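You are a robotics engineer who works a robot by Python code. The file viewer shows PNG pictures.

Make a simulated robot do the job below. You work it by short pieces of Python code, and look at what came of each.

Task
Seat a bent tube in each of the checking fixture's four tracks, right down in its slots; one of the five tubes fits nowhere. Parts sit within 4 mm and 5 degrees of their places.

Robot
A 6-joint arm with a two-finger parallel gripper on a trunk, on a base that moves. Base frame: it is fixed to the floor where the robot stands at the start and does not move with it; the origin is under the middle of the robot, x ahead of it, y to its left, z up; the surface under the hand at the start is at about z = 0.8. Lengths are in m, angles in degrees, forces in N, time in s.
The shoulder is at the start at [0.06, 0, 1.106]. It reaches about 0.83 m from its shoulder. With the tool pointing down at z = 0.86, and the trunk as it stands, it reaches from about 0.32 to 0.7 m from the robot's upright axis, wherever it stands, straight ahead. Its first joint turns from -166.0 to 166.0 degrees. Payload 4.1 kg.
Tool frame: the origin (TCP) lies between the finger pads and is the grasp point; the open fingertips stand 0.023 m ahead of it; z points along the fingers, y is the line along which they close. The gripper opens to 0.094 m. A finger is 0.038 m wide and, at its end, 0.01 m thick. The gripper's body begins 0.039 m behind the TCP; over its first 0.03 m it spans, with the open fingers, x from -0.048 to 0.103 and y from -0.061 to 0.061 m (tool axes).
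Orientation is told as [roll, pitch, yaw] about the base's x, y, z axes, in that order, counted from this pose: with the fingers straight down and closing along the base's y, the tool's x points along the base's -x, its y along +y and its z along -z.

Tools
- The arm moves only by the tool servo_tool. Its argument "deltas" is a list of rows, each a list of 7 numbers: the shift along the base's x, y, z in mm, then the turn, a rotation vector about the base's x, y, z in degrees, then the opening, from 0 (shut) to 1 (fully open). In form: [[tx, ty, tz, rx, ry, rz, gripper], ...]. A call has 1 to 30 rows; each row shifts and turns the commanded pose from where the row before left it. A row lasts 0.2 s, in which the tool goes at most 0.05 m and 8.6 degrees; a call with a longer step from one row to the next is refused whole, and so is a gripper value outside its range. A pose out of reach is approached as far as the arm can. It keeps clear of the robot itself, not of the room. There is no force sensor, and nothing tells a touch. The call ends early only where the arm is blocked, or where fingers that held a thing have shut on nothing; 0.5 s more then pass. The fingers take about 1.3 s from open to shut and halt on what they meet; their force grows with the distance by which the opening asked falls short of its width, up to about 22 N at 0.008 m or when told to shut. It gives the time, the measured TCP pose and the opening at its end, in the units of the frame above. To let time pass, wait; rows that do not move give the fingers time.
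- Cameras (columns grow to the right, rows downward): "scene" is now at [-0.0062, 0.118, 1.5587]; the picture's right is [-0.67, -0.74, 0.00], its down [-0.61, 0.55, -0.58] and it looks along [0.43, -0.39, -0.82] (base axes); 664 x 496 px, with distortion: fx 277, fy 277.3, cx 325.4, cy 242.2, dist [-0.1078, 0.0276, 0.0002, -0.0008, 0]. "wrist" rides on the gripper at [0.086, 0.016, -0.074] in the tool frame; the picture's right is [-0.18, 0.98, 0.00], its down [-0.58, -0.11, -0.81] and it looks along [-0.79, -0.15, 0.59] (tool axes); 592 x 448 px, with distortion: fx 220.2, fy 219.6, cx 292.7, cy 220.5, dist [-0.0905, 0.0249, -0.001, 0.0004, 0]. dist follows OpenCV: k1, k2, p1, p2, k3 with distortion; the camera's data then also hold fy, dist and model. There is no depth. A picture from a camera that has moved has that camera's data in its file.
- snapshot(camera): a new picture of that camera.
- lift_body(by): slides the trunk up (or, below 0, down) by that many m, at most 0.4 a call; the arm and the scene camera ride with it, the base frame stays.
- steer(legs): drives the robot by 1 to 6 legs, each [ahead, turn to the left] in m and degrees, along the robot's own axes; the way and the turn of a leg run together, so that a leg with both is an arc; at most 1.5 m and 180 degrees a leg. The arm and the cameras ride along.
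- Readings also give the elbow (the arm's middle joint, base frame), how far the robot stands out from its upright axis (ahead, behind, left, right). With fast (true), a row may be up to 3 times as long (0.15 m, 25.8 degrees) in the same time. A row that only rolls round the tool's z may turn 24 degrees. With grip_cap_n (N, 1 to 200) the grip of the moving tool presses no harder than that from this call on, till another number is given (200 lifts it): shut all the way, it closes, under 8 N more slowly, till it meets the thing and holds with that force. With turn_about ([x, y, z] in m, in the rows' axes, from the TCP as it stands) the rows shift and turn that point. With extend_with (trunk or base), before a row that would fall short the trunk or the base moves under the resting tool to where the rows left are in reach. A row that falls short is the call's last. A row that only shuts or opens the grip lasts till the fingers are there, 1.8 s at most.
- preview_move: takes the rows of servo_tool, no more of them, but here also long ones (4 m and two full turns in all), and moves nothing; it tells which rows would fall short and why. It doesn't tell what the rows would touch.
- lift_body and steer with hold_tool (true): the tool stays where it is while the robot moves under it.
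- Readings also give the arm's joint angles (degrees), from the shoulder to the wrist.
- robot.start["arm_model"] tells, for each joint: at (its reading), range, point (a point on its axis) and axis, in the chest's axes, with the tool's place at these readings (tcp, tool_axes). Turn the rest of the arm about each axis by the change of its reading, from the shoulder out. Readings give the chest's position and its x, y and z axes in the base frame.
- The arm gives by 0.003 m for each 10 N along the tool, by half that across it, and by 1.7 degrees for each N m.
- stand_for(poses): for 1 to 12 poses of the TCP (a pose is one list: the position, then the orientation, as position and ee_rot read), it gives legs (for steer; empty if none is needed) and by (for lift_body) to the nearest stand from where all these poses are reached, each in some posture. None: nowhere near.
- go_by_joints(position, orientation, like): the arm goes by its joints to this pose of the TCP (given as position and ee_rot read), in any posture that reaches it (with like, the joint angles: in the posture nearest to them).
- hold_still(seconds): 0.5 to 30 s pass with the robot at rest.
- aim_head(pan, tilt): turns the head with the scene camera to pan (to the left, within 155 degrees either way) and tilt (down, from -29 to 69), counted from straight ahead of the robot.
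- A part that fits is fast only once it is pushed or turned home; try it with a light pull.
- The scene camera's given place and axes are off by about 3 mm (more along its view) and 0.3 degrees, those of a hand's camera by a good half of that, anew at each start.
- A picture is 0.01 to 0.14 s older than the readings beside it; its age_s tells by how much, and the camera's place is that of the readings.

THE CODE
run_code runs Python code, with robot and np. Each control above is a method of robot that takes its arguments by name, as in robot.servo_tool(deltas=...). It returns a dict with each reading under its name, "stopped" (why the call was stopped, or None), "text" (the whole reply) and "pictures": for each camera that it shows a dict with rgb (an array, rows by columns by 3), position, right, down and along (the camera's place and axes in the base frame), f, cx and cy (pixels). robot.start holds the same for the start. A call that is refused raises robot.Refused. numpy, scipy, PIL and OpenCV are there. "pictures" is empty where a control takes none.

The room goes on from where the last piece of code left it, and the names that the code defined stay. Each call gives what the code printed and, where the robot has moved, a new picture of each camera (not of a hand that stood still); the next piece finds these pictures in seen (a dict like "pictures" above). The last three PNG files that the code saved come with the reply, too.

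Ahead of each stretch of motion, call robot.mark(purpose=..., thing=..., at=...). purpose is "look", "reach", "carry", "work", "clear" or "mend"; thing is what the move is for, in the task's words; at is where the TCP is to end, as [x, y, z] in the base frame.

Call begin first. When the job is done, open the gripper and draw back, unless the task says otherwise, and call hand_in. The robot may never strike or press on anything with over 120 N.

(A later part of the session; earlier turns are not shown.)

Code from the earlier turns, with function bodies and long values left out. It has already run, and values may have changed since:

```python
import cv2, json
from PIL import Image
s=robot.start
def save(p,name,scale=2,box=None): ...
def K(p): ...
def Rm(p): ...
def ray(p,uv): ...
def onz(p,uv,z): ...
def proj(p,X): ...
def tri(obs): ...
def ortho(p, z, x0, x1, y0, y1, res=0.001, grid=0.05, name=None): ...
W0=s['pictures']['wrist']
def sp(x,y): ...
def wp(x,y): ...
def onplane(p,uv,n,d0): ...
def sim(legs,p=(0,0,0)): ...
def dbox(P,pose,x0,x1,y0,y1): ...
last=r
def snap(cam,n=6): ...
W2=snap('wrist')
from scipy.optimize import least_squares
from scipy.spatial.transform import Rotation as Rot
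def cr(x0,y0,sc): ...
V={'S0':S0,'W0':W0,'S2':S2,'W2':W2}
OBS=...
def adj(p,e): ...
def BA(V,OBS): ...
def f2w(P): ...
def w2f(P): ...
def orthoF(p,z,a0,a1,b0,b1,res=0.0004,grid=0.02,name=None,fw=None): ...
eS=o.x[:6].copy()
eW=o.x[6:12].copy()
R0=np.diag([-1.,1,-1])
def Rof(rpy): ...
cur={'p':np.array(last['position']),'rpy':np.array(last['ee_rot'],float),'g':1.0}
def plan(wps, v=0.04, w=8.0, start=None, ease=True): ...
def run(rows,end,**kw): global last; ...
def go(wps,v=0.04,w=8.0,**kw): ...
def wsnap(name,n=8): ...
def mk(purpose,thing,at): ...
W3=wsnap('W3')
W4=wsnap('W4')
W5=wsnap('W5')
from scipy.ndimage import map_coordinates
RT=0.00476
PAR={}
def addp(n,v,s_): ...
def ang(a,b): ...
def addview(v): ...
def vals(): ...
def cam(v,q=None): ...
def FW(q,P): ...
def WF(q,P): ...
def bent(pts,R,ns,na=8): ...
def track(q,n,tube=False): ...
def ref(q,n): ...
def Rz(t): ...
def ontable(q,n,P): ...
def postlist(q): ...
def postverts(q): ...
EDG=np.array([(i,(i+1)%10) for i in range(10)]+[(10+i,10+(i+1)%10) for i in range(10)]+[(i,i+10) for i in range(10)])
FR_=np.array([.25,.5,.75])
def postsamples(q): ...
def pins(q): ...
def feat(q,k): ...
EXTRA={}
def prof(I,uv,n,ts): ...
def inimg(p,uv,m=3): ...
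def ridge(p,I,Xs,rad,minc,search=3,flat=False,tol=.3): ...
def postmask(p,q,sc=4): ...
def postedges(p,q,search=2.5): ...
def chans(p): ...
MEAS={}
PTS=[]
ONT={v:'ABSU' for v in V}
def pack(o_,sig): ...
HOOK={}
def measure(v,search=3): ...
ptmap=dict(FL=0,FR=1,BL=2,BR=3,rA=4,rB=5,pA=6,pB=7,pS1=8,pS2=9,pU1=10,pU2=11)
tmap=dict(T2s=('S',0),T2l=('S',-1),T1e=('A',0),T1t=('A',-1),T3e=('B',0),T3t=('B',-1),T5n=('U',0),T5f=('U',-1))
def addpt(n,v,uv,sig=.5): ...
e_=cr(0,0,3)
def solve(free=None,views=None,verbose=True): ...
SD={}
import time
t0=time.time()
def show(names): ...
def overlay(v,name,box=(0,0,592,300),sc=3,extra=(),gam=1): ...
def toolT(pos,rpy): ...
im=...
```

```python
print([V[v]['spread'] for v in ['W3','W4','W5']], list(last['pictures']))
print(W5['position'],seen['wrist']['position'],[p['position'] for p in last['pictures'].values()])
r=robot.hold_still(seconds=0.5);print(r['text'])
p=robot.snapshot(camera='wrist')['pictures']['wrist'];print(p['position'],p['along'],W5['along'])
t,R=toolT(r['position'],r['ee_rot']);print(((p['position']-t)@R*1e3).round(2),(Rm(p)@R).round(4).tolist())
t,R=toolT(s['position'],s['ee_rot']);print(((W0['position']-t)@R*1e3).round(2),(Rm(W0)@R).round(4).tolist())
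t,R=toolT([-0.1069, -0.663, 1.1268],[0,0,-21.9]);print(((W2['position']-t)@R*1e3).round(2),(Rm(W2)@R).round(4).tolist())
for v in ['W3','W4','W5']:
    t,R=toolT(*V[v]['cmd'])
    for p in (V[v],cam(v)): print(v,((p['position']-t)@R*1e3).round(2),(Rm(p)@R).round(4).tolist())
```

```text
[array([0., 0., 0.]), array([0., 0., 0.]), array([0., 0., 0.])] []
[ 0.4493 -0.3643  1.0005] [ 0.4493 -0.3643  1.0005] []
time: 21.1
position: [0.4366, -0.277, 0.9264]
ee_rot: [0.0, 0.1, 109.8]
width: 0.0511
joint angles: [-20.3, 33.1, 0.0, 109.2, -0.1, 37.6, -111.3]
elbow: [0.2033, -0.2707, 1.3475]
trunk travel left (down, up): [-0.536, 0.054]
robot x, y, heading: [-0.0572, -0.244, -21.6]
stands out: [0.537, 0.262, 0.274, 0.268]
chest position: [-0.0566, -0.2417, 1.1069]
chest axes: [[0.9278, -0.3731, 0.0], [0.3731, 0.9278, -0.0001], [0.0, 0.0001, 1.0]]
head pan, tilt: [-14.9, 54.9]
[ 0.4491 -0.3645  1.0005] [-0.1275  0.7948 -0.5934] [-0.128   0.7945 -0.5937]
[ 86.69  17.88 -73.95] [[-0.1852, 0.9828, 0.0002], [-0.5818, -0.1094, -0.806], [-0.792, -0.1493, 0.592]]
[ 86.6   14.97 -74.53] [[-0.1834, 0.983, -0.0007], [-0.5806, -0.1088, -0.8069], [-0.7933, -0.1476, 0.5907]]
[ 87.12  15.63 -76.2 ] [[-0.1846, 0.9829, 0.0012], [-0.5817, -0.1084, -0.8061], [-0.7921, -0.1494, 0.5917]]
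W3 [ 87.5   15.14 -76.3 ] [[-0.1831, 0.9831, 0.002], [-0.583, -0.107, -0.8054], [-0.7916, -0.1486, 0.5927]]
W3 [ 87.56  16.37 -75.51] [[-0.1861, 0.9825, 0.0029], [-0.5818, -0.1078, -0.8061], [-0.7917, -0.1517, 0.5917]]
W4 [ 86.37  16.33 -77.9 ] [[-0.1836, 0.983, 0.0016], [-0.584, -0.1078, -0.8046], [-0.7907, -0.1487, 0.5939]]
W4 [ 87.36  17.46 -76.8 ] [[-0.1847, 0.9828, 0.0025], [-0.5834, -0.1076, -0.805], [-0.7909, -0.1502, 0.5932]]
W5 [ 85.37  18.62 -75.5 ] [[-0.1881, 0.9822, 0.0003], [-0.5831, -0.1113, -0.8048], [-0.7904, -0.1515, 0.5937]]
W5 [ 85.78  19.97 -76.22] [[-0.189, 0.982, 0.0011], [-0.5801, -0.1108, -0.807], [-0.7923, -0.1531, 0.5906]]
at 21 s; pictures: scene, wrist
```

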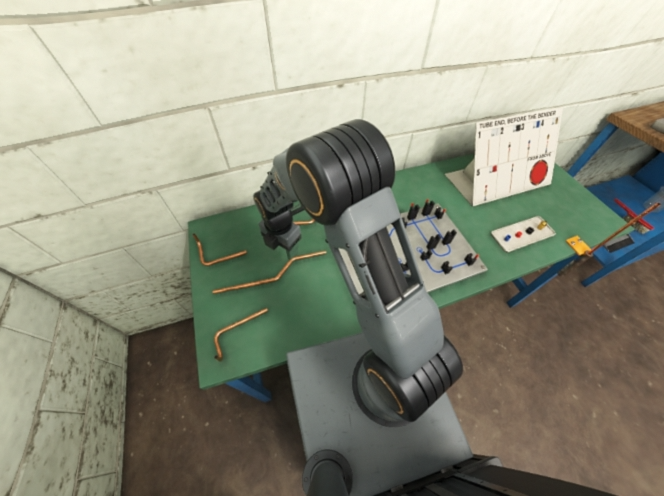

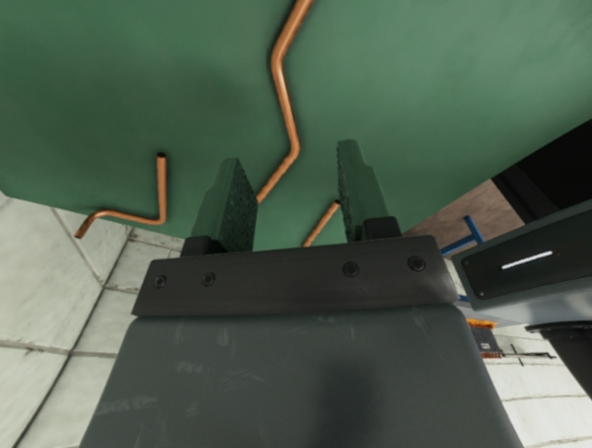

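```python
NOM=dict(W0);NOM.update(position=np.array([.0863,.016,-.0743]),right=np.array([-0.1847,0.9828,0]),down=np.array([-0.5818,-0.1093,-0.8060]),along=np.array([-0.7921,-0.1489,0.5920]))
def camtool(q=None):
    q=q or vals();return adj(NOM,np.array([q['eW%d'%i] for i in range(6)]))
for p in (adj(NOM,np.zeros(6)),camtool()):
    print(p['position']*1e3)
    print(onplane(p,[(200.8,163.7),(228.1,204.5)],[0,1,0],-.0471)*1e3)
    print(onplane(p,[(381.4,135.0),(373.6,184.5)],[0,1,0],.0471)*1e3)
    for a,b in [((200.8,163.7),(381.4,135.0)),((228.1,204.5),(373.6,184.5))]:
        f=lambda x:np.r_[proj(p,[x[0],x[1]-.0471,x[2]])[0]-a,proj(p,[x[0],x[1]+.0471,x[2]])[0]-b]
        oo=least_squares(f,[0,0,.02],x_scale=1e-3);print('  sym',oo.x*1e3,oo.fun)
```

```text
[ 86.3  16.  -74.3]
[[ 20.7791 -47.1     19.8876]
 [-15.2676 -47.1     20.8852]]
[[ 20.6072  47.1     20.0856]
 [-14.7134  47.1     21.629 ]]
  sym [20.7172 -0.0485 19.949 ] [ 0.0053  0.0293 -0.0036 -0.0261]
  sym [-14.9472  -0.0042  21.2765] [-0.1    -0.7484  0.0828  0.6812]
[ 86.8965  17.2905 -73.8637]
[[ 20.2832 -47.1     21.8081]
 [-16.2541 -47.1     22.6627]]
[[ 23.3333  47.1     17.1697]
 [-10.995   47.1     18.8487]]
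  sym [21.2509  0.9961 20.2686] [ 0.0292  0.1598 -0.0198 -0.142 ]
  sym [-14.4036   0.97    21.558 ] [-0.0913 -0.6785  0.0755  0.6168]
at 21 s; pictures: none, as the robot has not moved
```

```python
V['WT']=NOM;MEAS['WT']={};ONT['WT']=''
addp('gx',.018,.0005);addp('gz',.0222,.0005);addp('gd',.0005,.0005)
EXTRA['fing']=lambda q,k:np.array([(sx*q['gx'],sy*(.0471+q['gd']),q['gz']) for sy in(-1,1) for sx in(1,-1)])
for i,(uv,sg) in enumerate([((200.8,163.7),.4),((228.1,204.5),.8),((381.4,135.0),.4),((373.6,184.5),1.0)]): PTS.append(('WT',('fing',),i,np.array(uv),sg))
for n in PAR:
    if '_' in n and int(n[-1])<3: PAR[n][2]=.0006
def addview(v):
    for i in range(6): addp('%s_%d'%(v,i),0.,[.0006,.0006,.0006,.0014,.0014,.0014][i])
solve();show([n for n in PAR if n[0] in 'efgt' or n[0]=='W'])
def toolpose(v,q=None):
    q=q or vals();c=cam(v,q);ct=camtool(q)
    R=Rm(c).T@Rm(ct);t=c['position']-R@ct['position']
    return t,R
def rpyof(R,near=None):
    e=Rot.from_matrix(R@R0.T).as_euler('xyz',degrees=True)
    near=cur['rpy'][2] if near is None else near
    e[2]+=360*np.round((near-e[2])/360);return e
for v in ['W3','W4','W5']:
    t,R=toolpose(v);print(v,'cam-cmd',(t-V[v]['cmd'][0])*1e3,'cam-read',(t-V[v]['rd']['position'])*1e3,rpyof(R,60))
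q=vals()
def graspdef(q,n):
    if n=='S':
        d=np.array([q['Sa1']-q['Sa0'],q['Sb1']-q['Sb0'],0]);d/=np.linalg.norm(d);return ref(q,'S')+d*.053,d
def pickpose(q,n,near):
    g,d=graspdef(q,n);P=ontable(q,n,[g,g+d]);y=np.degrees(ang(P[0],P[1]));return P[0],y+360*np.round((near-y)/360)
g,y=pickpose(q,'S',110);print(g,y)
t,R=toolpose('W5');off=t-cur['p'];offr=rpyof(R)-cur['rpy'];print(off,offr)
tgt=g+[0,0,.0193]
mk('reach','S-shaped bent tube',tgt)
go([(tgt-off+[0,0,.035],y-offr[2],.34),(tgt-off,y-offr[2],.32)],v=.025)
ontab='ABSU'
def look(v,free=(),search=4):
    wsnap(v);addview(v);ONT[v]=ontab
    fr=['%s_%d'%(v,i) for i in range(6)]+list(free)
    for s_ in(search,3): measure(v,s_);solve(fr,[v])
    t,R=toolpose(v);print(v,'tool',t,rpyof(R),'cam-cmd',(t-cur['p'])*1e3);show(fr)
    return t,R
t,R=look('W6');print('grip point in tool',(pickpose(vals(),'S',110)[0]-t)@R*1e3)
overlay('W6','a.png')
```

```text
{'S0': (263, 0.2), 'W0': (477, 0.23), 'S2': (663, 0.26), 'W2': (351, 0.24), 'W3': (467, 0.35), 'W4': (255, 0.25), 'W5': (156, 0.24), 'WT': (8, 0.67)}
fx 178.9±0.5, fy -357.3±0.5, fz 817.3±0.9, tz 807.8±0.9, W 437.6±0.7, fth -318.2±1.5, tAa -405.0±0.8, tAb 77.8±0.7, tAt 3307.1±2.7, tBa -416.2±1.0, tBb 315.5±0.8, tBt 40.7±2.7, tSa -133.3±0.6, tSb 246.1±0.5, tSt 3049.4±1.7, tUa 241.9±0.7, tUb 391.3±0.7, tUt 1533.4±2.4, eS0 1.0±1.2, eW0 0.6±0.2, eS1 -4.3±1.2, eW1 0.6±0.5, eS2 0.9±1.3, eW2 -0.0±0.8, eS3 -3.7±1.4, eW3 1.2±0.8, eS4 4.0±1.6, eW4 -0.1±1.2, eS5 -3.3±1.5, eW5 0.5±1.0, W0_0 0.6±0.4, W0_1 -0.6±0.4, W0_2 -0.6±0.4, W0_3 -1.5±0.8, W0_4 0.1±0.7, W0_5 -1.1±0.6, W2_0 -0.1±0.5, W2_1 -0.1±0.5, W2_2 0.2±0.5, W2_3 -0.1±0.8, W2_4 0.3±0.8, W2_5 -0.5±0.7, W3_0 0.2±0.4, W3_1 -0.0±0.4, W3_2 0.9±0.3, W3_3 0.1±0.8, W3_4 0.7±0.7, W3_5 -0.2±0.6, W4_0 -0.4±0.4, W4_1 -1.1±0.4, W4_2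 -0.0±0.3, W4_3 -0.1±0.9, W4_4 -0.5±0.8, W4_5 1.1±0.7, W5_0 -0.1±0.5, W5_1 1.2±0.4, W5_2 -1.0±0.5, W5_3 1.3±1.1, W5_4 -0.8±0.9, W5_5 0.8±0.9, gx 18.1±0.3, gz 22.3±0.5, gd 1.3±0.3
W3 cam-cmd [-0.3767 -0.9158  1.4106] cam-read [-0.2363 -1.0334  1.0106] [-0.1181  0.0717 12.0535]
W4 cam-cmd [-0.6034 -0.7199  2.5422] cam-read [-0.2864  0.1687  1.6422] [-0.0952  0.162  58.1255]
W5 cam-cmd [-2.4434 -0.1017  2.7025] cam-read [-1.4426 -1.0158  1.3025] [ -0.0193   0.0465 109.8709]
[ 0.4343 -0.2565  0.8078] 111.54634417744984
[-0.0024 -0.0001  0.0027] [-0.0193  0.0465 -0.1291]
t 22.8 pos [0.4361, -0.2551, 0.8249] err mm [-0.7  1.3  0.5] rot [0.2, -0.1, 111.7] want [  0.     0.   111.68] w 0.0313 j [-23.1, 47.8, 0.0, 106.3, -0.2, 26.0, -110.3] chest [-0.0566, -0.2417, 1.1069]
{'W6': (90, 0.26)}
{'W6': (88, 0.28)}
W6 tool [ 0.4352 -0.2568  0.8261] [  0.1857  -0.0052 111.7722] cam-cmd [-1.5566 -0.3131  1.7407]
W6_0 0.7±0.1, W6_1 -0.1±0.2, W6_2 0.2±0.2, W6_3 -0.0±1.1, W6_4 -1.1±0.6, W6_5 0.8±0.7
grip point in tool [-0.5236  0.6858 18.3406]
at 23 s; pictures: scene, wrist, a.png
```

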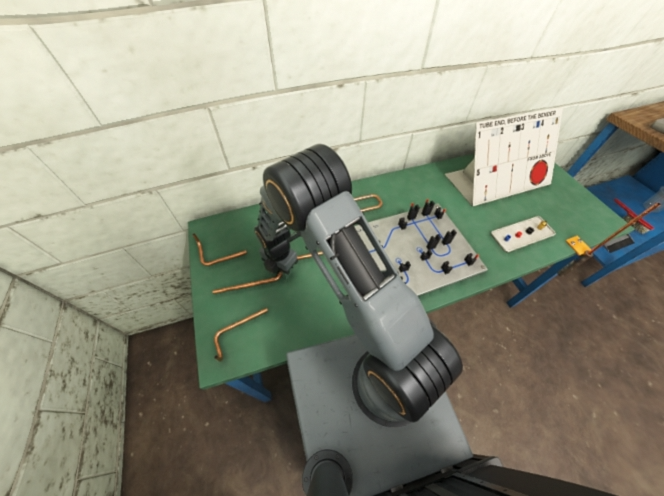

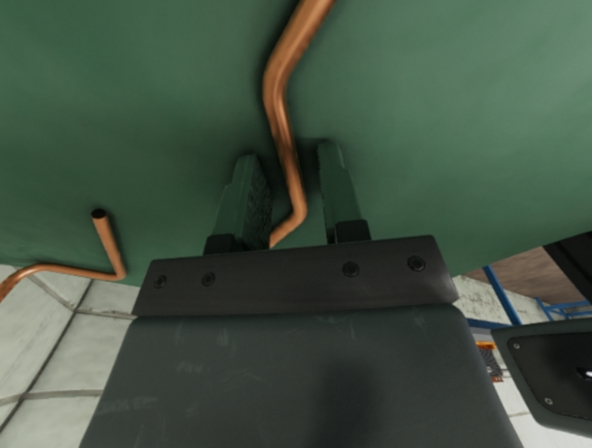

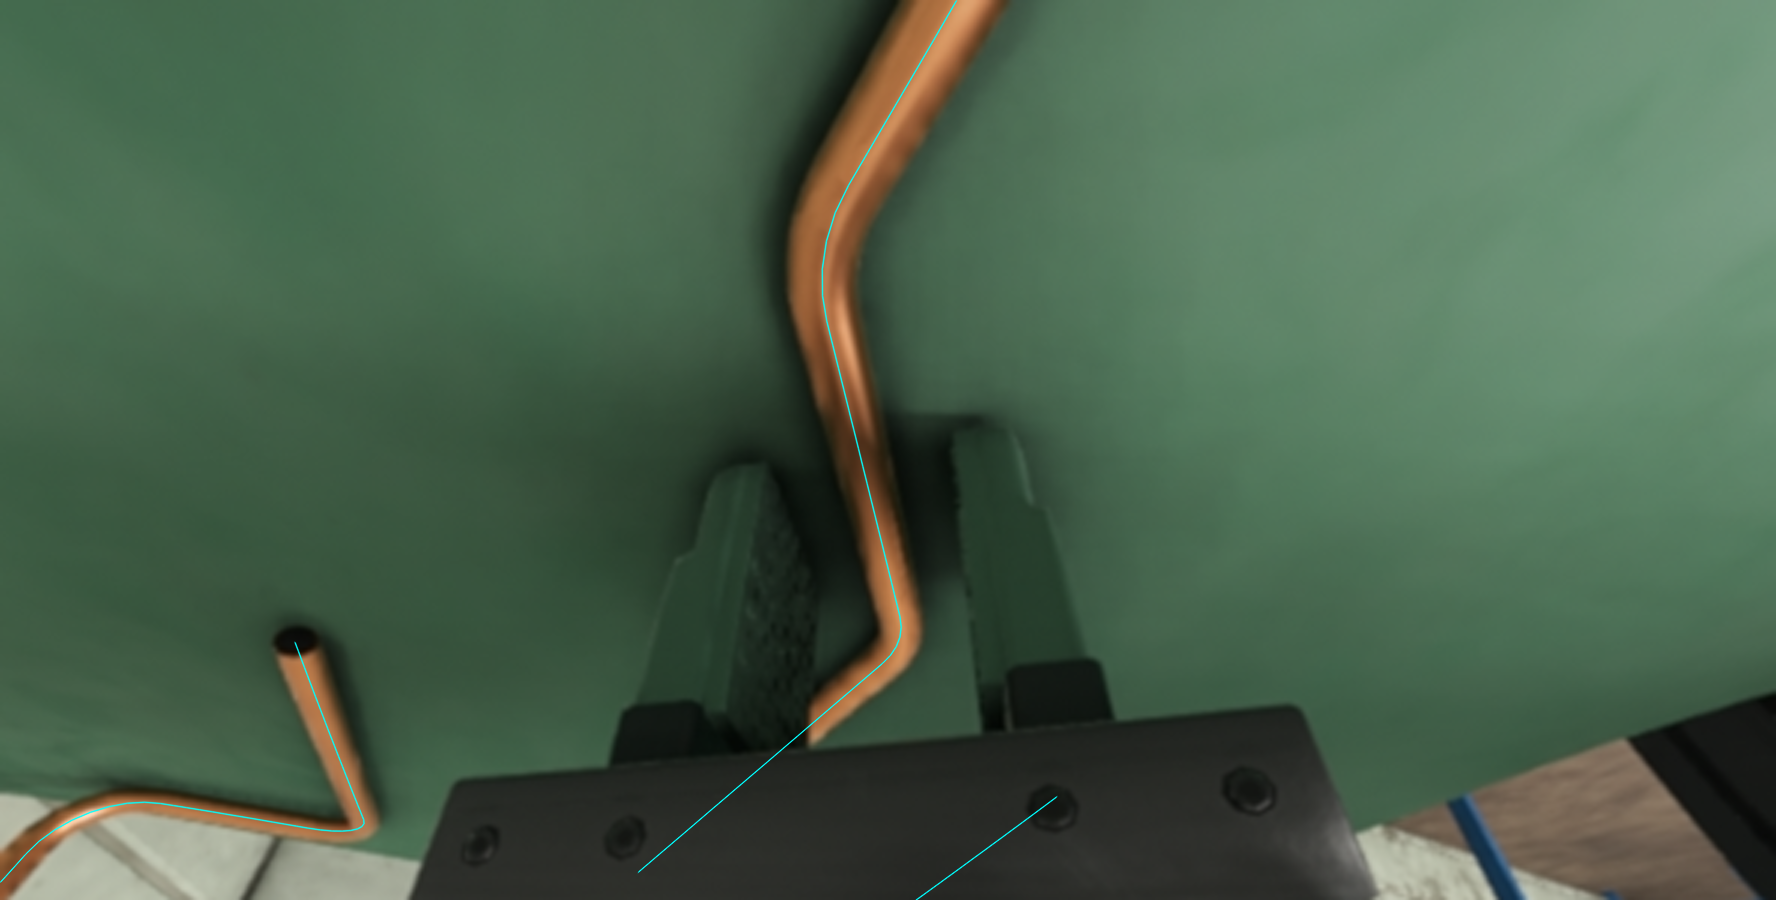

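```python
def grip(gv,**kw):
    return run([[0,0,0,0,0,0,float(gv)]],np.r_[cur['p'],cur['rpy'],gv],**kw)
def Gframe(q,n):
    g,d=graspdef(q,n);x=-d;z=np.array([0,0,-1.]);return g,np.array([x,np.cross(z,x),z]).T
def intool(q,n,P,h):
    g,G=Gframe(q,n);e=np.array([q['%s%d'%(h,i)] for i in range(6)])
    return ((np.array(P,float)-g)@G)@Rot.from_rotvec(e[3:]).as_matrix().T+e[:3]
def heldfeat(q,k):
    _,n,v,h=k;t,R=toolpose(v,q);return intool(q,n,track(q,n,True),h)@R.T+t
EXTRA['held']=heldfeat
def addheld(h,e,sg=(.001,.0005,.0007,.01,.01,.005)):
    for i in range(6): addp('%s%d'%(h,i),e[i],sg[i])
    return ['%s%d'%(h,i) for i in range(6)]
def heldhook(n,h):
    def f(v,p,q,ch,m,search):
        k=('held',n,v,h);m[k]=(ridge(p,ch['cop'],feat(q,k),RT,22,search),.45)
    return f
mk('carry','S-shaped bent tube',FW(q,graspdef(q,'S')[0]+[0,0,.042]))
grip(0)
HOOK['W7']=heldhook('S','hSa');ontab='ABU'
fr=addheld('hSa',[-.0005,0,.0184,0,0,0]);look('W7',fr)
overlay('W7','a.png',extra=[(feat(vals(),('held','S','W7','hSa')),(0,255,255))])
go([(cur['p']+[0,0,.07],cur['rpy'][2],0)],v=.025)
HOOK['W8']=heldhook('S','hSb')
fr=addheld('hSb',[PAR['hSa%d'%i][0] for i in range(6)],(.0005,.0005,.0005,.03,.03,.005));look('W8',fr)
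overlay('W8','b.png',extra=[(feat(vals(),('held','S','W8','hSb')),(0,255,255))])
```

```text
t 23.5 pos [0.4361, -0.255, 0.8249] err mm [-0.7  1.4  0.5] rot [0.1, 0.0, 111.7] want [  0.     0.   111.68] w 0.0085 j [-23.1, 47.8, 0.0, 106.3, -0.2, 26.0, -110.3] chest [-0.0566, -0.2417, 1.1069]
{'W7': (70, 0.21)}
{'W7': (70, 0.29)}
W7 tool [ 0.4353 -0.2562  0.8261] [  0.1889  -0.002  111.7556] cam-cmd [-1.4301  0.2805  1.6608]
W7_0 0.5±0.4, W7_1 0.1±0.4, W7_2 0.6±0.5, W7_3 0.2±1.2, W7_4 -1.0±1.0, W7_5 0.2±1.2, hSa0 -0.5±0.4, hSa1 -0.2±0.1, hSa2 18.2±0.5, hSa3 0.7±9.9, hSa4 -5.8±8.1, hSa5 4.6±3.2
t 25.0 pos [0.436, -0.2562, 0.8953] err mm [-0.8  0.2  0.9] rot [0.2, 0.0, 111.7] want [  0.     0.   111.68] w 0.0084 j [-23.2, 37.6, 0.0, 108.6, -0.2, 33.9, -110.2] chest [-0.0565, -0.2417, 1.1069]
{'W8': (88, 0.25)}
{'W8': (92, 0.25)}
W8 tool [ 0.4366 -0.2555  0.8965] [  0.2445   0.006  111.718 ] cam-cmd [-0.1539  0.9503  2.0883]
W8_0 0.2±0.3, W8_1 0.7±0.4, W8_2 0.1±0.3, W8_3 1.0±1.2, W8_4 -0.6±0.9, W8_5 0.9±1.0, hSb0 -0.4±0.3, hSb1 -0.3±0.2, hSb2 18.3±0.4, hSb3 4.2±28.7, hSb4 -17.0±12.5, hSb5 7.3±3.3
at 25 s; pictures: scene, wrist, a.png, b.png
```

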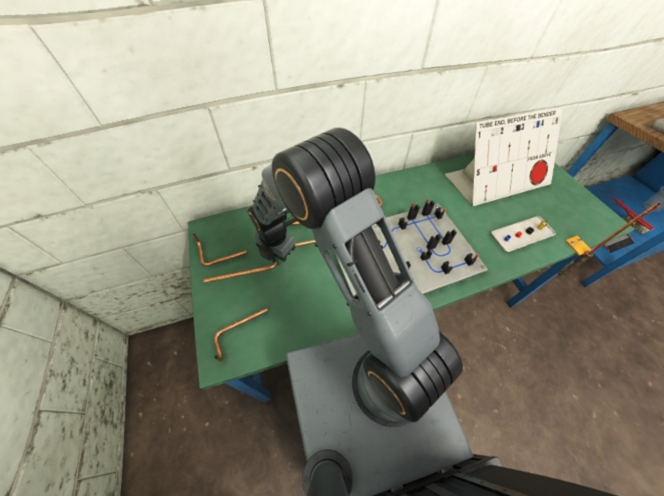

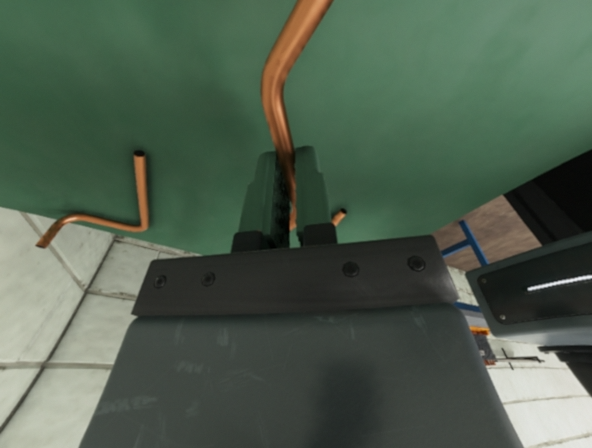

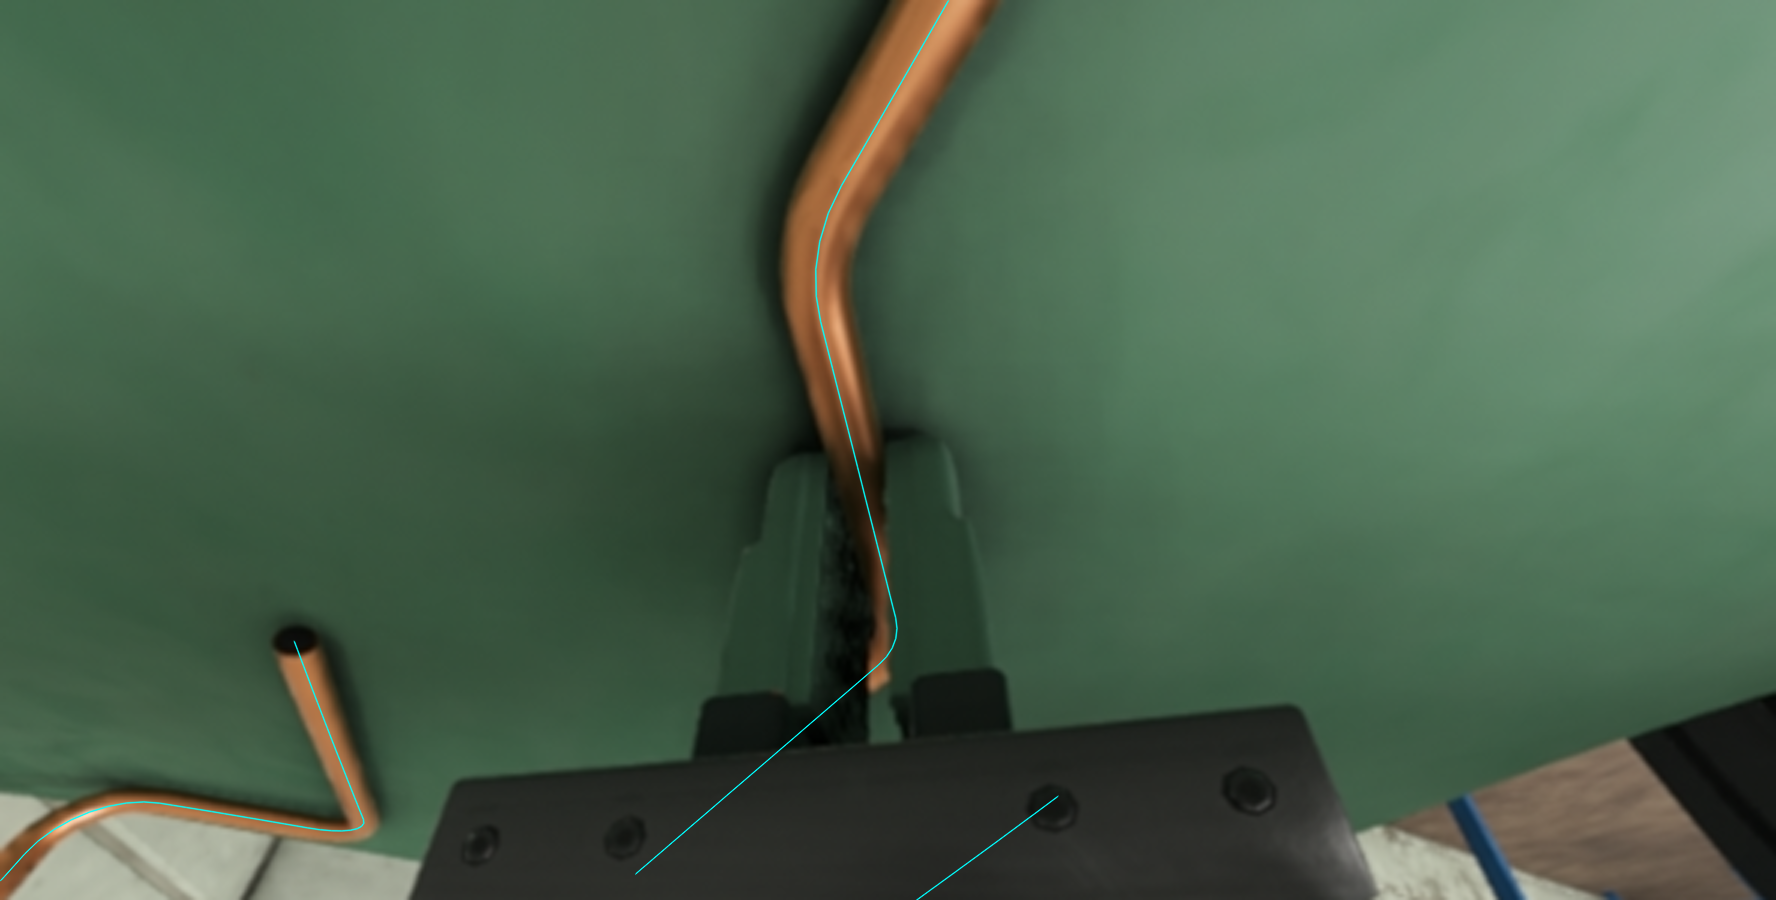

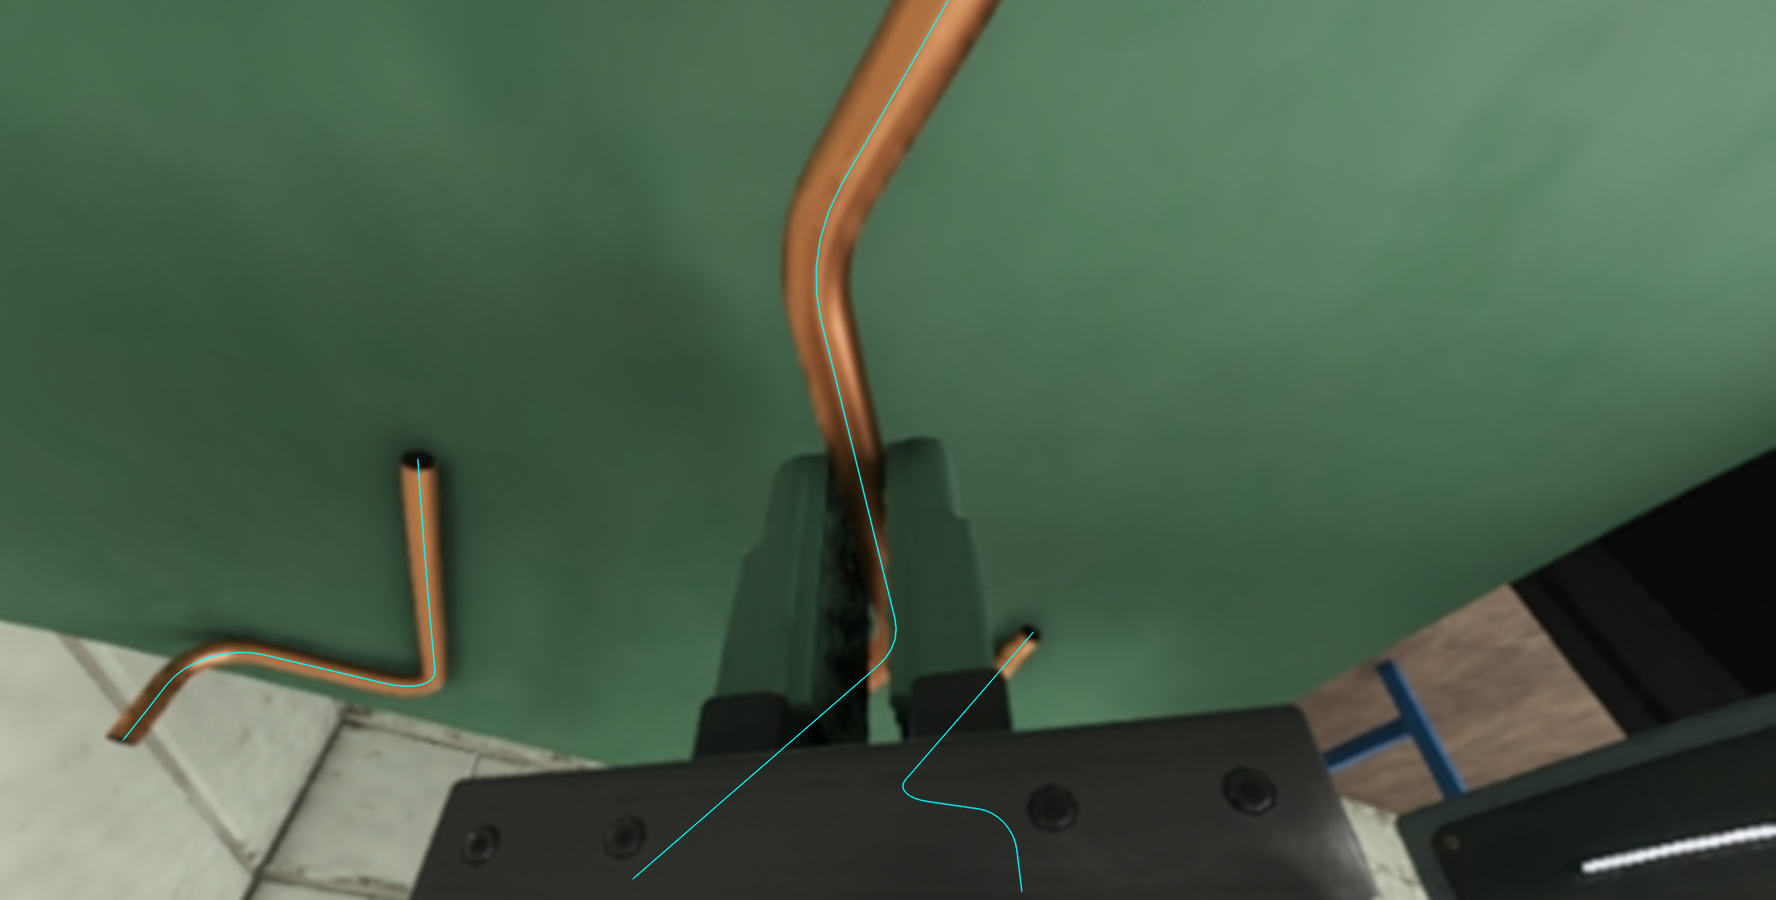

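```python
def scenelook(sv,wv=None,n=None,h=None):
    V[sv]=snap('scene',4);addview(sv);ONT[sv]=ontab
    if wv:
        def f(v,p,q,ch,m,search):
            k=('held',n,wv,h);m[k]=(ridge(p,ch['cop'],feat(q,k),RT,25,search),.45)
        HOOK[sv]=f
    measure(sv)
scenelook('S8','W8','S','hSb')
for it in range(2):
    for v in V:
        if v!='WT': measure(v)
    solve()
show([n for n in PAR if n[0] in 'efht'])
q=vals()
for v,h in(('W7','hSa'),('W8','hSb')):
    P=feat(q,('held','S',v,h));print(P[[0,24,47,-1]])
overlay('S8','a.png',(180,185,395,330),7,extra=[(feat(q,('held','S','W8','hSb')),(0,255,255))])
d=np.clip(128+3*(chans(V['W8'])['cop']-chans(V['W7'])['cop']),0,255).astype(np.uint8);save(d,'b.png',4,(220,0,380,250))
```

```text
{'S0': (262, 0.19), 'W0': (488, 0.24), 'S2': (665, 0.25), 'W2': (348, 0.23), 'W3': (464, 0.34), 'W4': (255, 0.26), 'W5': (156, 0.25), 'WT': (8, 0.55), 'W6': (88, 0.29), 'W7': (70, 0.28), 'W8': (92, 0.29), 'S8': (396, 0.26)}
{'S0': (262, 0.19), 'W0': (491, 0.24), 'S2': (663, 0.26), 'W2': (345, 0.23), 'W3': (468, 0.34), 'W4': (257, 0.26), 'W5': (156, 0.25), 'WT': (8, 0.55), 'W6': (88, 0.29), 'W7': (70, 0.29), 'W8': (91, 0.28), 'S8': (395, 0.24)}
fx 179.2±0.4, fy -357.3±0.5, fz 817.2±0.5, tz 807.7±0.5, h1 48.6±1.3, h3 49.0±0.7, fth -318.3±1.2, tAa -405.3±0.6, tAb 78.2±0.5, tAt 3307.2±2.3, tBa -416.2±0.7, tBb 316.0±0.5, tBt 41.0±1.7, tSa -133.4±0.5, tSb 246.5±0.3, tSt 3048.9±1.4, tUa 241.8±0.6, tUb 391.6±0.6, tUt 1533.3±2.1, eS0 0.1±1.1, eW0 0.6±0.2, eS1 -4.4±1.0, eW1 0.6±0.3, eS2 0.8±1.0, eW2 0.2±0.5, eS3 -3.7±1.2, eW3 1.2±0.8, eS4 3.2±1.4, eW4 -0.3±1.0, eS5 -3.7±1.2, eW5 0.6±0.8, hSa0 -0.6±0.4, hSa1 -0.2±0.2, hSa2 18.2±0.6, hSa3 0.5±9.9, hSa4 -5.0±8.4, hSa5 5.1±3.3, hSb0 -0.4±0.3, hSb1 -0.2±0.2, hSb2 18.4±0.4, hSb3 0.4±15.2, hSb4 -0.7±8.1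, hSb5 5.4±2.7
[[ 0.4112 -0.4068  0.8075]
 [ 0.4513 -0.3138  0.8076]
 [ 0.4274 -0.2346  0.808 ]
 [ 0.502  -0.0452  0.8083]]
[[ 0.4123 -0.4063  0.8784]
 [ 0.4525 -0.3134  0.8781]
 [ 0.4287 -0.2342  0.8781]
 [ 0.5034 -0.0448  0.8776]]
at 25 s; pictures: a.png, b.png
```

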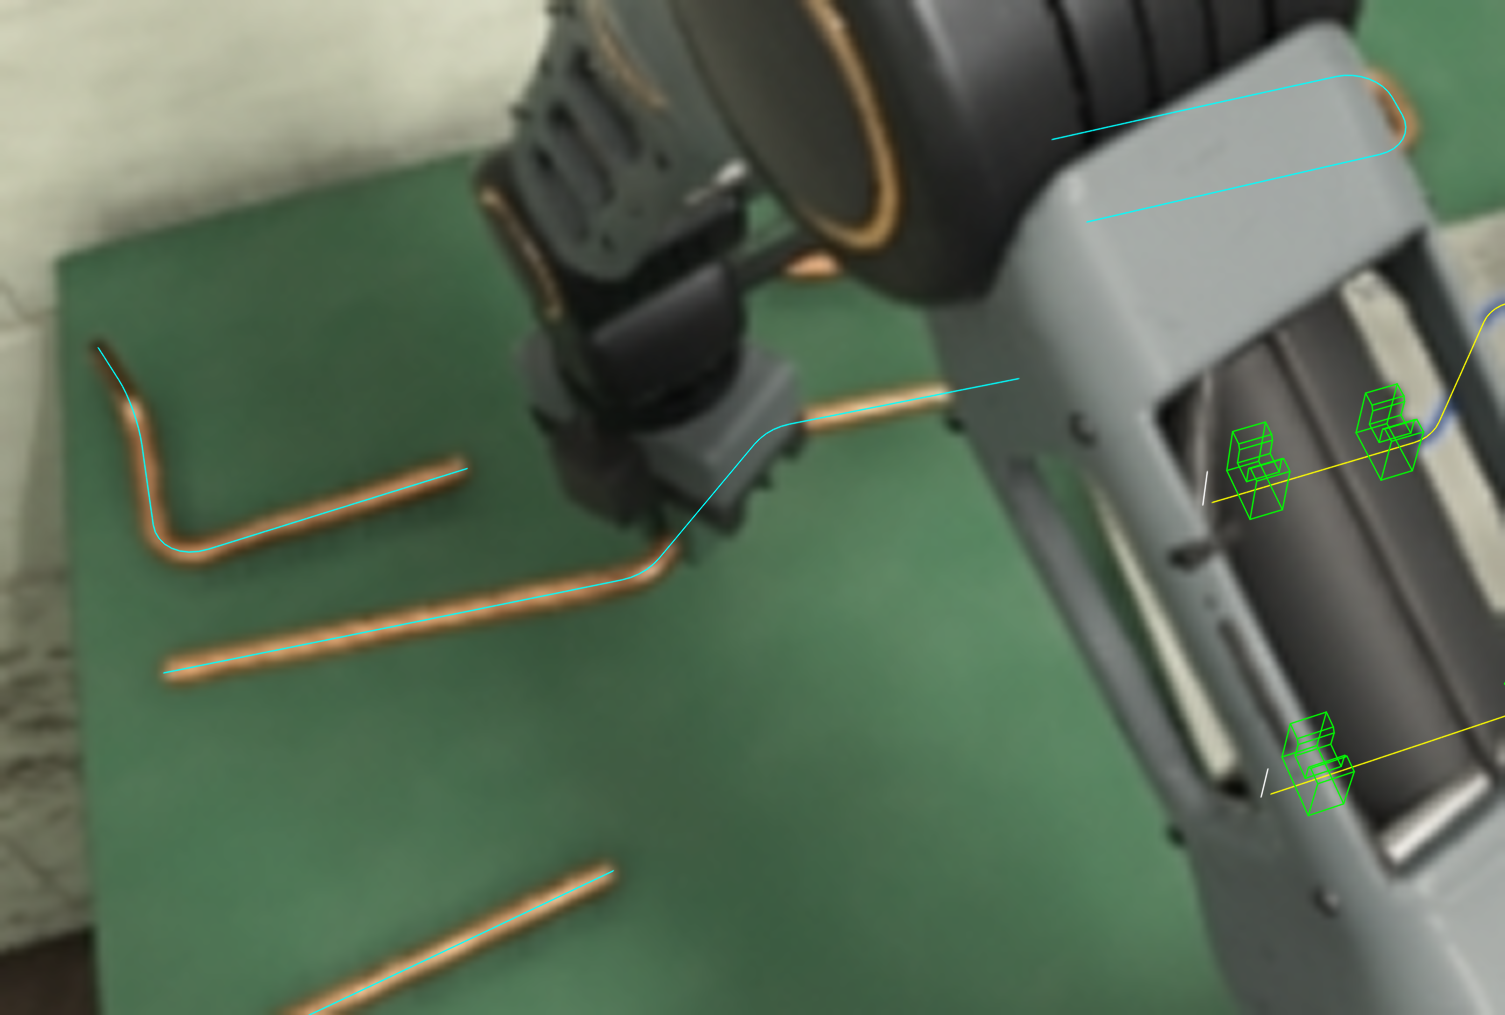

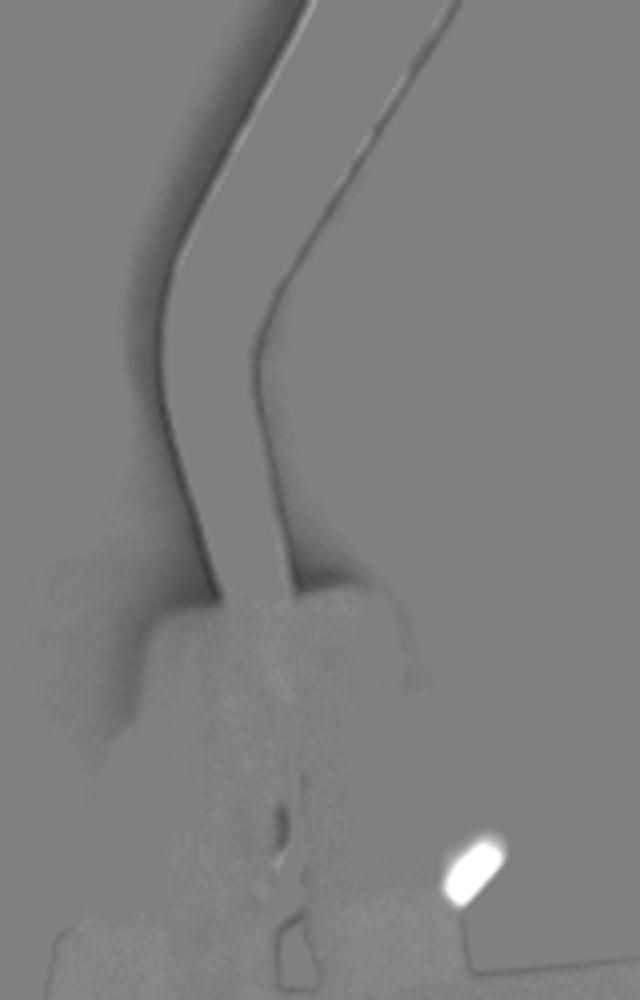

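```python
def placepose(q,n,h,hz,near,shift=(0,0)):
    g,G=Gframe(q,n);e=np.array([q['%s%d'%(h,i)] for i in range(6)])
    Mf=(FW(q,np.eye(3))-FW(q,[0,0,0])).T
    R=Mf@G@Rot.from_rotvec(e[3:]).as_matrix().T
    return FW(q,g+[shift[0],shift[1],hz])-R@e[:3],rpyof(R,near)
q=vals();tp,rp=placepose(q,'S','hSb',.044,-60);print(tp,rp)
off=np.array([-.0005,-.0005,.002]);p0=cur['p'].copy()
y=rp[2]
mid=(p0+tp)/2;mid[2]=.945
wps=[(p0*.85+tp*.15+[0,0,.035],85,0),(mid,22,0),(tp-off+[0,0,.05],y,0),(tp-off,y,0)]
rows,end=plan(wps,v=.03,w=8);print(len(rows),robot.preview_move(deltas=rows[:30])['text'])
run(rows,end)
HOOK['W9']=heldhook('S','hSb');look('W9');scenelook('S9','W9','S','hSb')
def refit(vs,n=2):
    for it in range(n):
        for v in vs: measure(v)
        solve(verbose=False)
def report(n,v,h):
    q=vals();pl=postlist(q);idx={'A':[0,1,2],'B':[3,4,5],'S':[6,7,8,9],'U':[10,11,12,13]}[n]
    P=np.array([(pl[i][0],pl[i][1],0) for i in idx]);t,R=toolpose(v,q)
    print('tube minus track at posts (a,b,height) mm\n',((WF(q,intool(q,n,P,h)@R.T+t)-P)*1e3).round(1));show(['%s%d'%(h,i) for i in range(6)])
refit(['W9','S9']);report('S','W9','hSb');show(['ph','sd','sw','cw','ch','S0','S1','qS0','qS1'])
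q=vals();Pz=feat(q,('held','S','W9','hSb'))
overlay('W9','a.png',extra=[(Pz,(0,255,255))]);overlay('S9','b.png',(315,175,495,325),7,extra=[(Pz,(0,255,255))])
```

```text
[ 0.3287 -0.613   0.8796] [  0.0221   0.0397 -63.123 ]
26 every row is in reach
t 30.6 pos [0.328, -0.6112, 0.8777] err mm [-1.2  1.3  0.1] rot [0.1, -0.3, -63.1] want [  0.     0.   -63.12] w 0.0084 j [24.8, 44.8, 0.0, 98.4, 0.1, 36.6, 16.3] chest [-0.0566, -0.2418, 1.1069]
{'W9': (219, 0.42)}
{'W9': (228, 0.44)}
W9 tool [ 0.3275 -0.6135  0.8785] [  0.1548  -0.1463 -63.1143] cam-cmd [-1.6368 -1.0464  0.9734]
W9_0 -0.2±0.1, W9_1 0.8±0.1, W9_2 0.1±0.1, W9_3 0.1±0.6, W9_4 -0.7±0.4, W9_5 1.3±0.2
tube minus track at posts (a,b,height) mm
 [[ 1.4 -0.9 43. ]
 [ 1.4 -0.9 42.7]
 [ 1.4 -1.1 43.1]
 [ 1.4 -1.2 42.6]]
hSb0 -0.4±0.3, hSb1 -0.2±0.2, hSb2 18.3±0.4, hSb3 -9.2±14.3, hSb4 -4.3±7.5, hSb5 7.0±2.4
ph 31.7±0.1, sd 12.9±0.2, sw 5.3±0.1, cw 1.8±0.2, ch 2.5±0.3, S0 47.8±0.7, S1 415.6±1.2, qS0 43.7±0.4, qS1 419.7±0.5
at 31 s; pictures: scene, wrist, a.png, b.png
```

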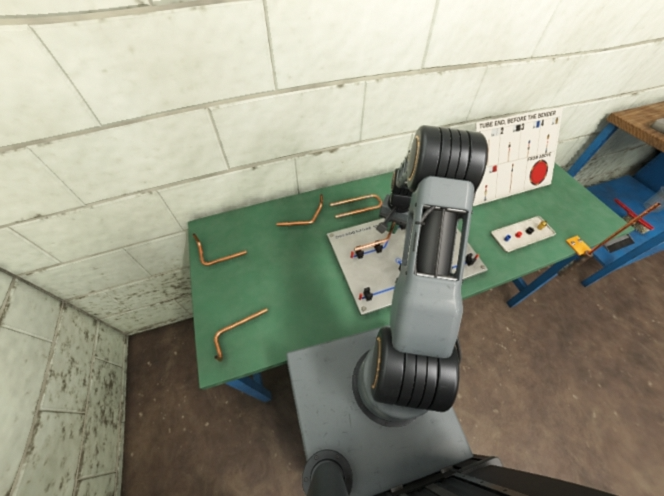

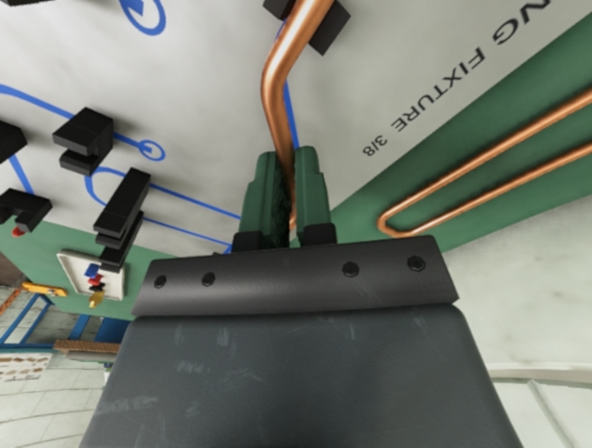

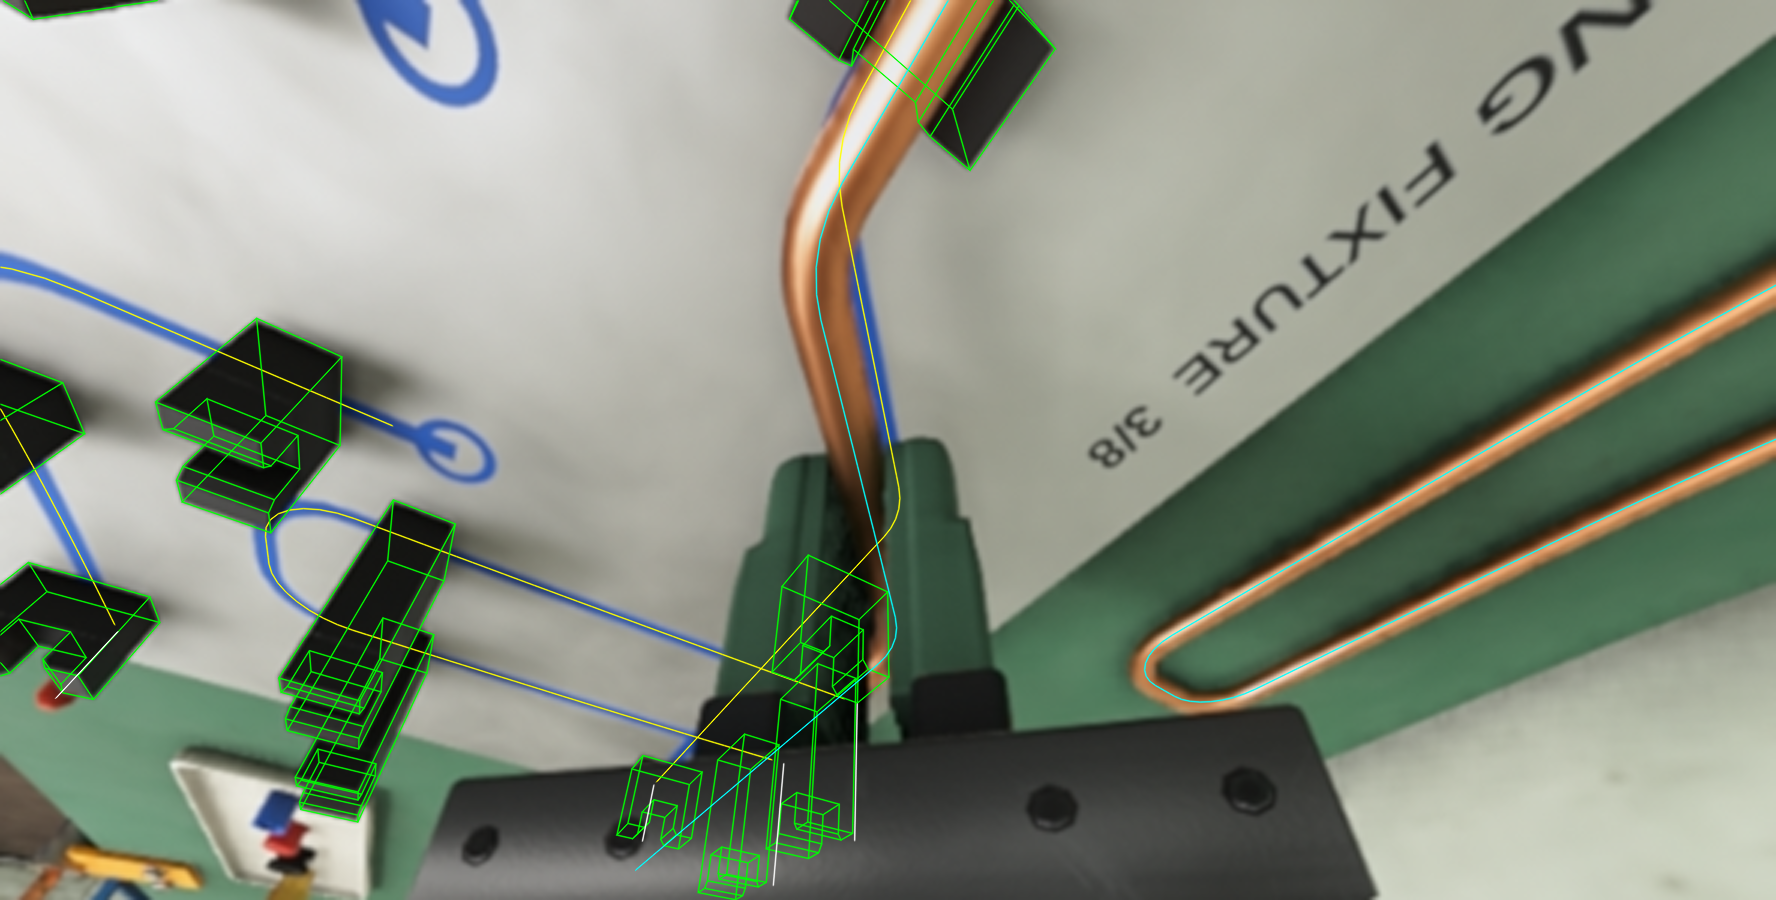

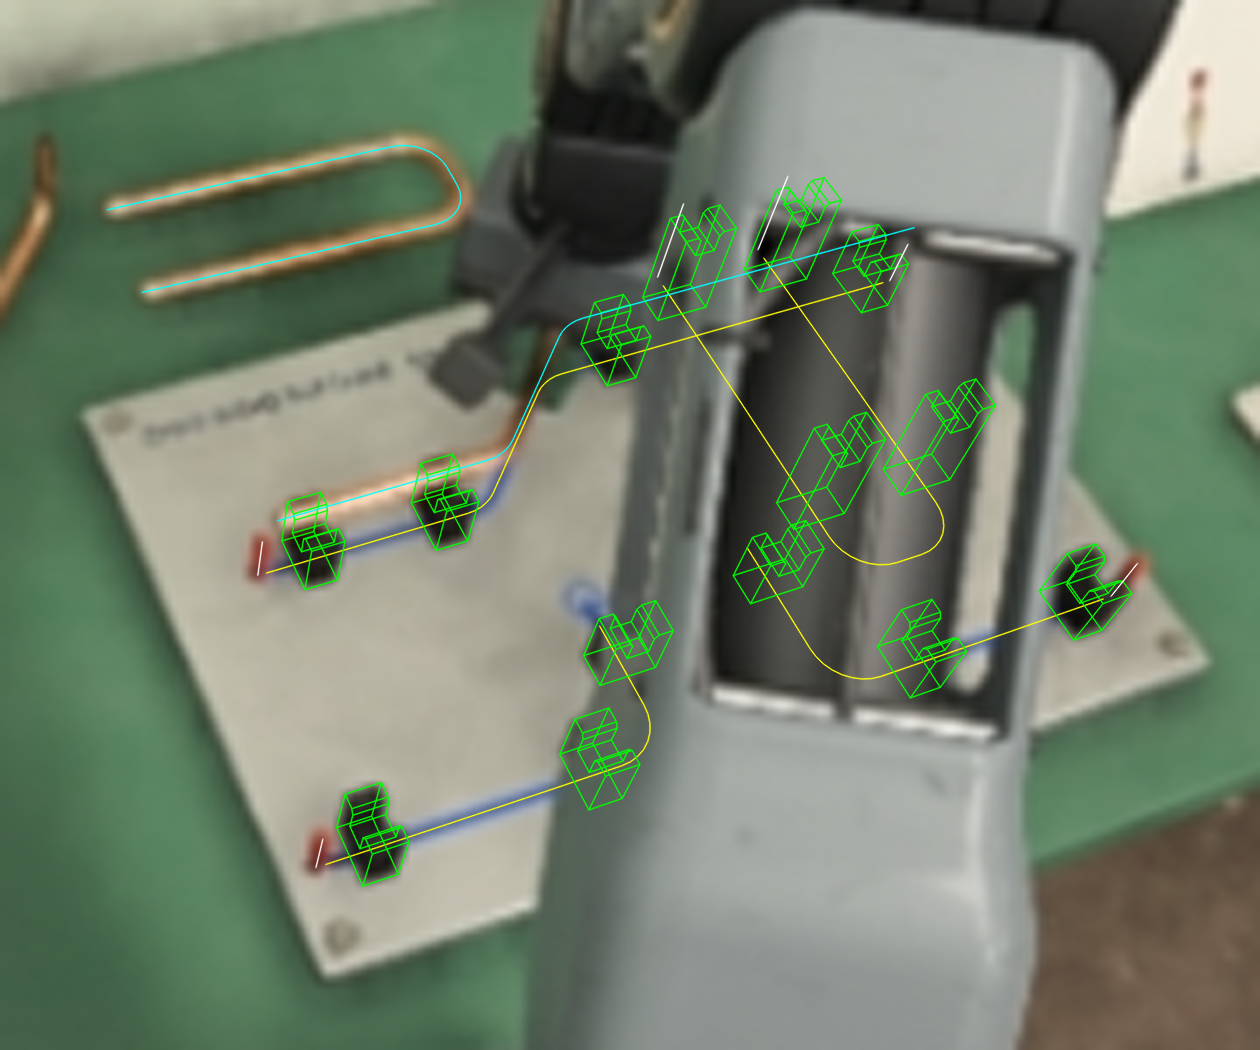

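```python
addp('lz',.0003,.0006)
_feat=feat
def feat(q,k):
    if k[0]=='line': return FW(q,track(q,k[1])+[0,0,q['lz']])
    return _feat(q,k)
refit([v for v in V if v!='WT']);show(['lz','fz','tz','ph','sd','sw','cw','ch','qh']);report('S','W9','hSb')
def adjust(n,v,h,hz,rot=True,vv=.008,shift=(0,0)):
    q=vals();t,R=toolpose(v,q);tp,rp=placepose(q,n,h,hz,cur['rpy'][2],shift)
    d=tp-t;dr=rp-rpyof(R);print('delta',d*1e3,dr)
    dr=dr*(np.array([0,0,1.]) if rot is True else np.array(rot,float))
    p1=cur['p']+d*[1,1,.4];p2=cur['p']+d;r2=cur['rpy']+dr
    return go([(p1,r2,0),(p2,r2,0)],v=vv)
adjust('S','W9','hSb',.036,vv=.005)
HOOK['W10']=heldhook('S','hSb');look('W10');report('S','W10','hSb')
```

```text
lz 0.1±0.1, fz 817.0±0.5, tz 807.6±0.5, ph 31.8±0.2, sd 12.9±0.2, sw 5.3±0.1, cw 1.8±0.2, ch 2.6±0.3, qh 28.2±0.3
tube minus track at posts (a,b,height) mm
 [[ 1.4 -0.9 43. ]
 [ 1.4 -0.9 42.8]
 [ 1.4 -1.  43.2]
 [ 1.4 -1.1 42.8]]
hSb0 -0.4±0.3, hSb1 -0.1±0.2, hSb2 18.3±0.4, hSb3 -9.1±14.3, hSb4 -4.6±7.5, hSb5 6.9±2.4
delta [ 1.6346  0.9964 -7.1071] [-0.6743  0.4239  0.0399]
t 31.2 pos [0.329, -0.611, 0.8712] err mm [-1.8  0.5  0.7] rot [0.2, -0.3, -63.1] want [  0.     0.   -63.08] w 0.0084 j [24.6, 45.6, 0.0, 98.2, 0.1, 35.9, 16.5] chest [-0.0566, -0.2419, 1.1069]
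{'W10': (175, 0.31)}
{'W10': (198, 0.36)}
W10 tool [ 0.3286 -0.6126  0.8723] [  0.158   -0.2242 -63.0875] cam-cmd [-2.2437 -1.1073  1.8688]
W10_0 -1.2±0.1, W10_1 0.4±0.1, W10_2 0.3±0.1, W10_3 -0.9±0.7, W10_4 0.7±0.4, W10_5 -1.7±0.2
tube minus track at posts (a,b,height) mm
 [[-0.   0.2 36.8]
 [-0.   0.2 36.6]
 [ 0.   0.1 37.2]
 [ 0.   0.1 36.8]]
hSb0 -0.4±0.3, hSb1 -0.1±0.2, hSb2 18.3±0.4, hSb3 -9.1±14.3, hSb4 -4.6±7.5, hSb5 6.9±2.4
at 31 s; pictures: scene, wrist
```

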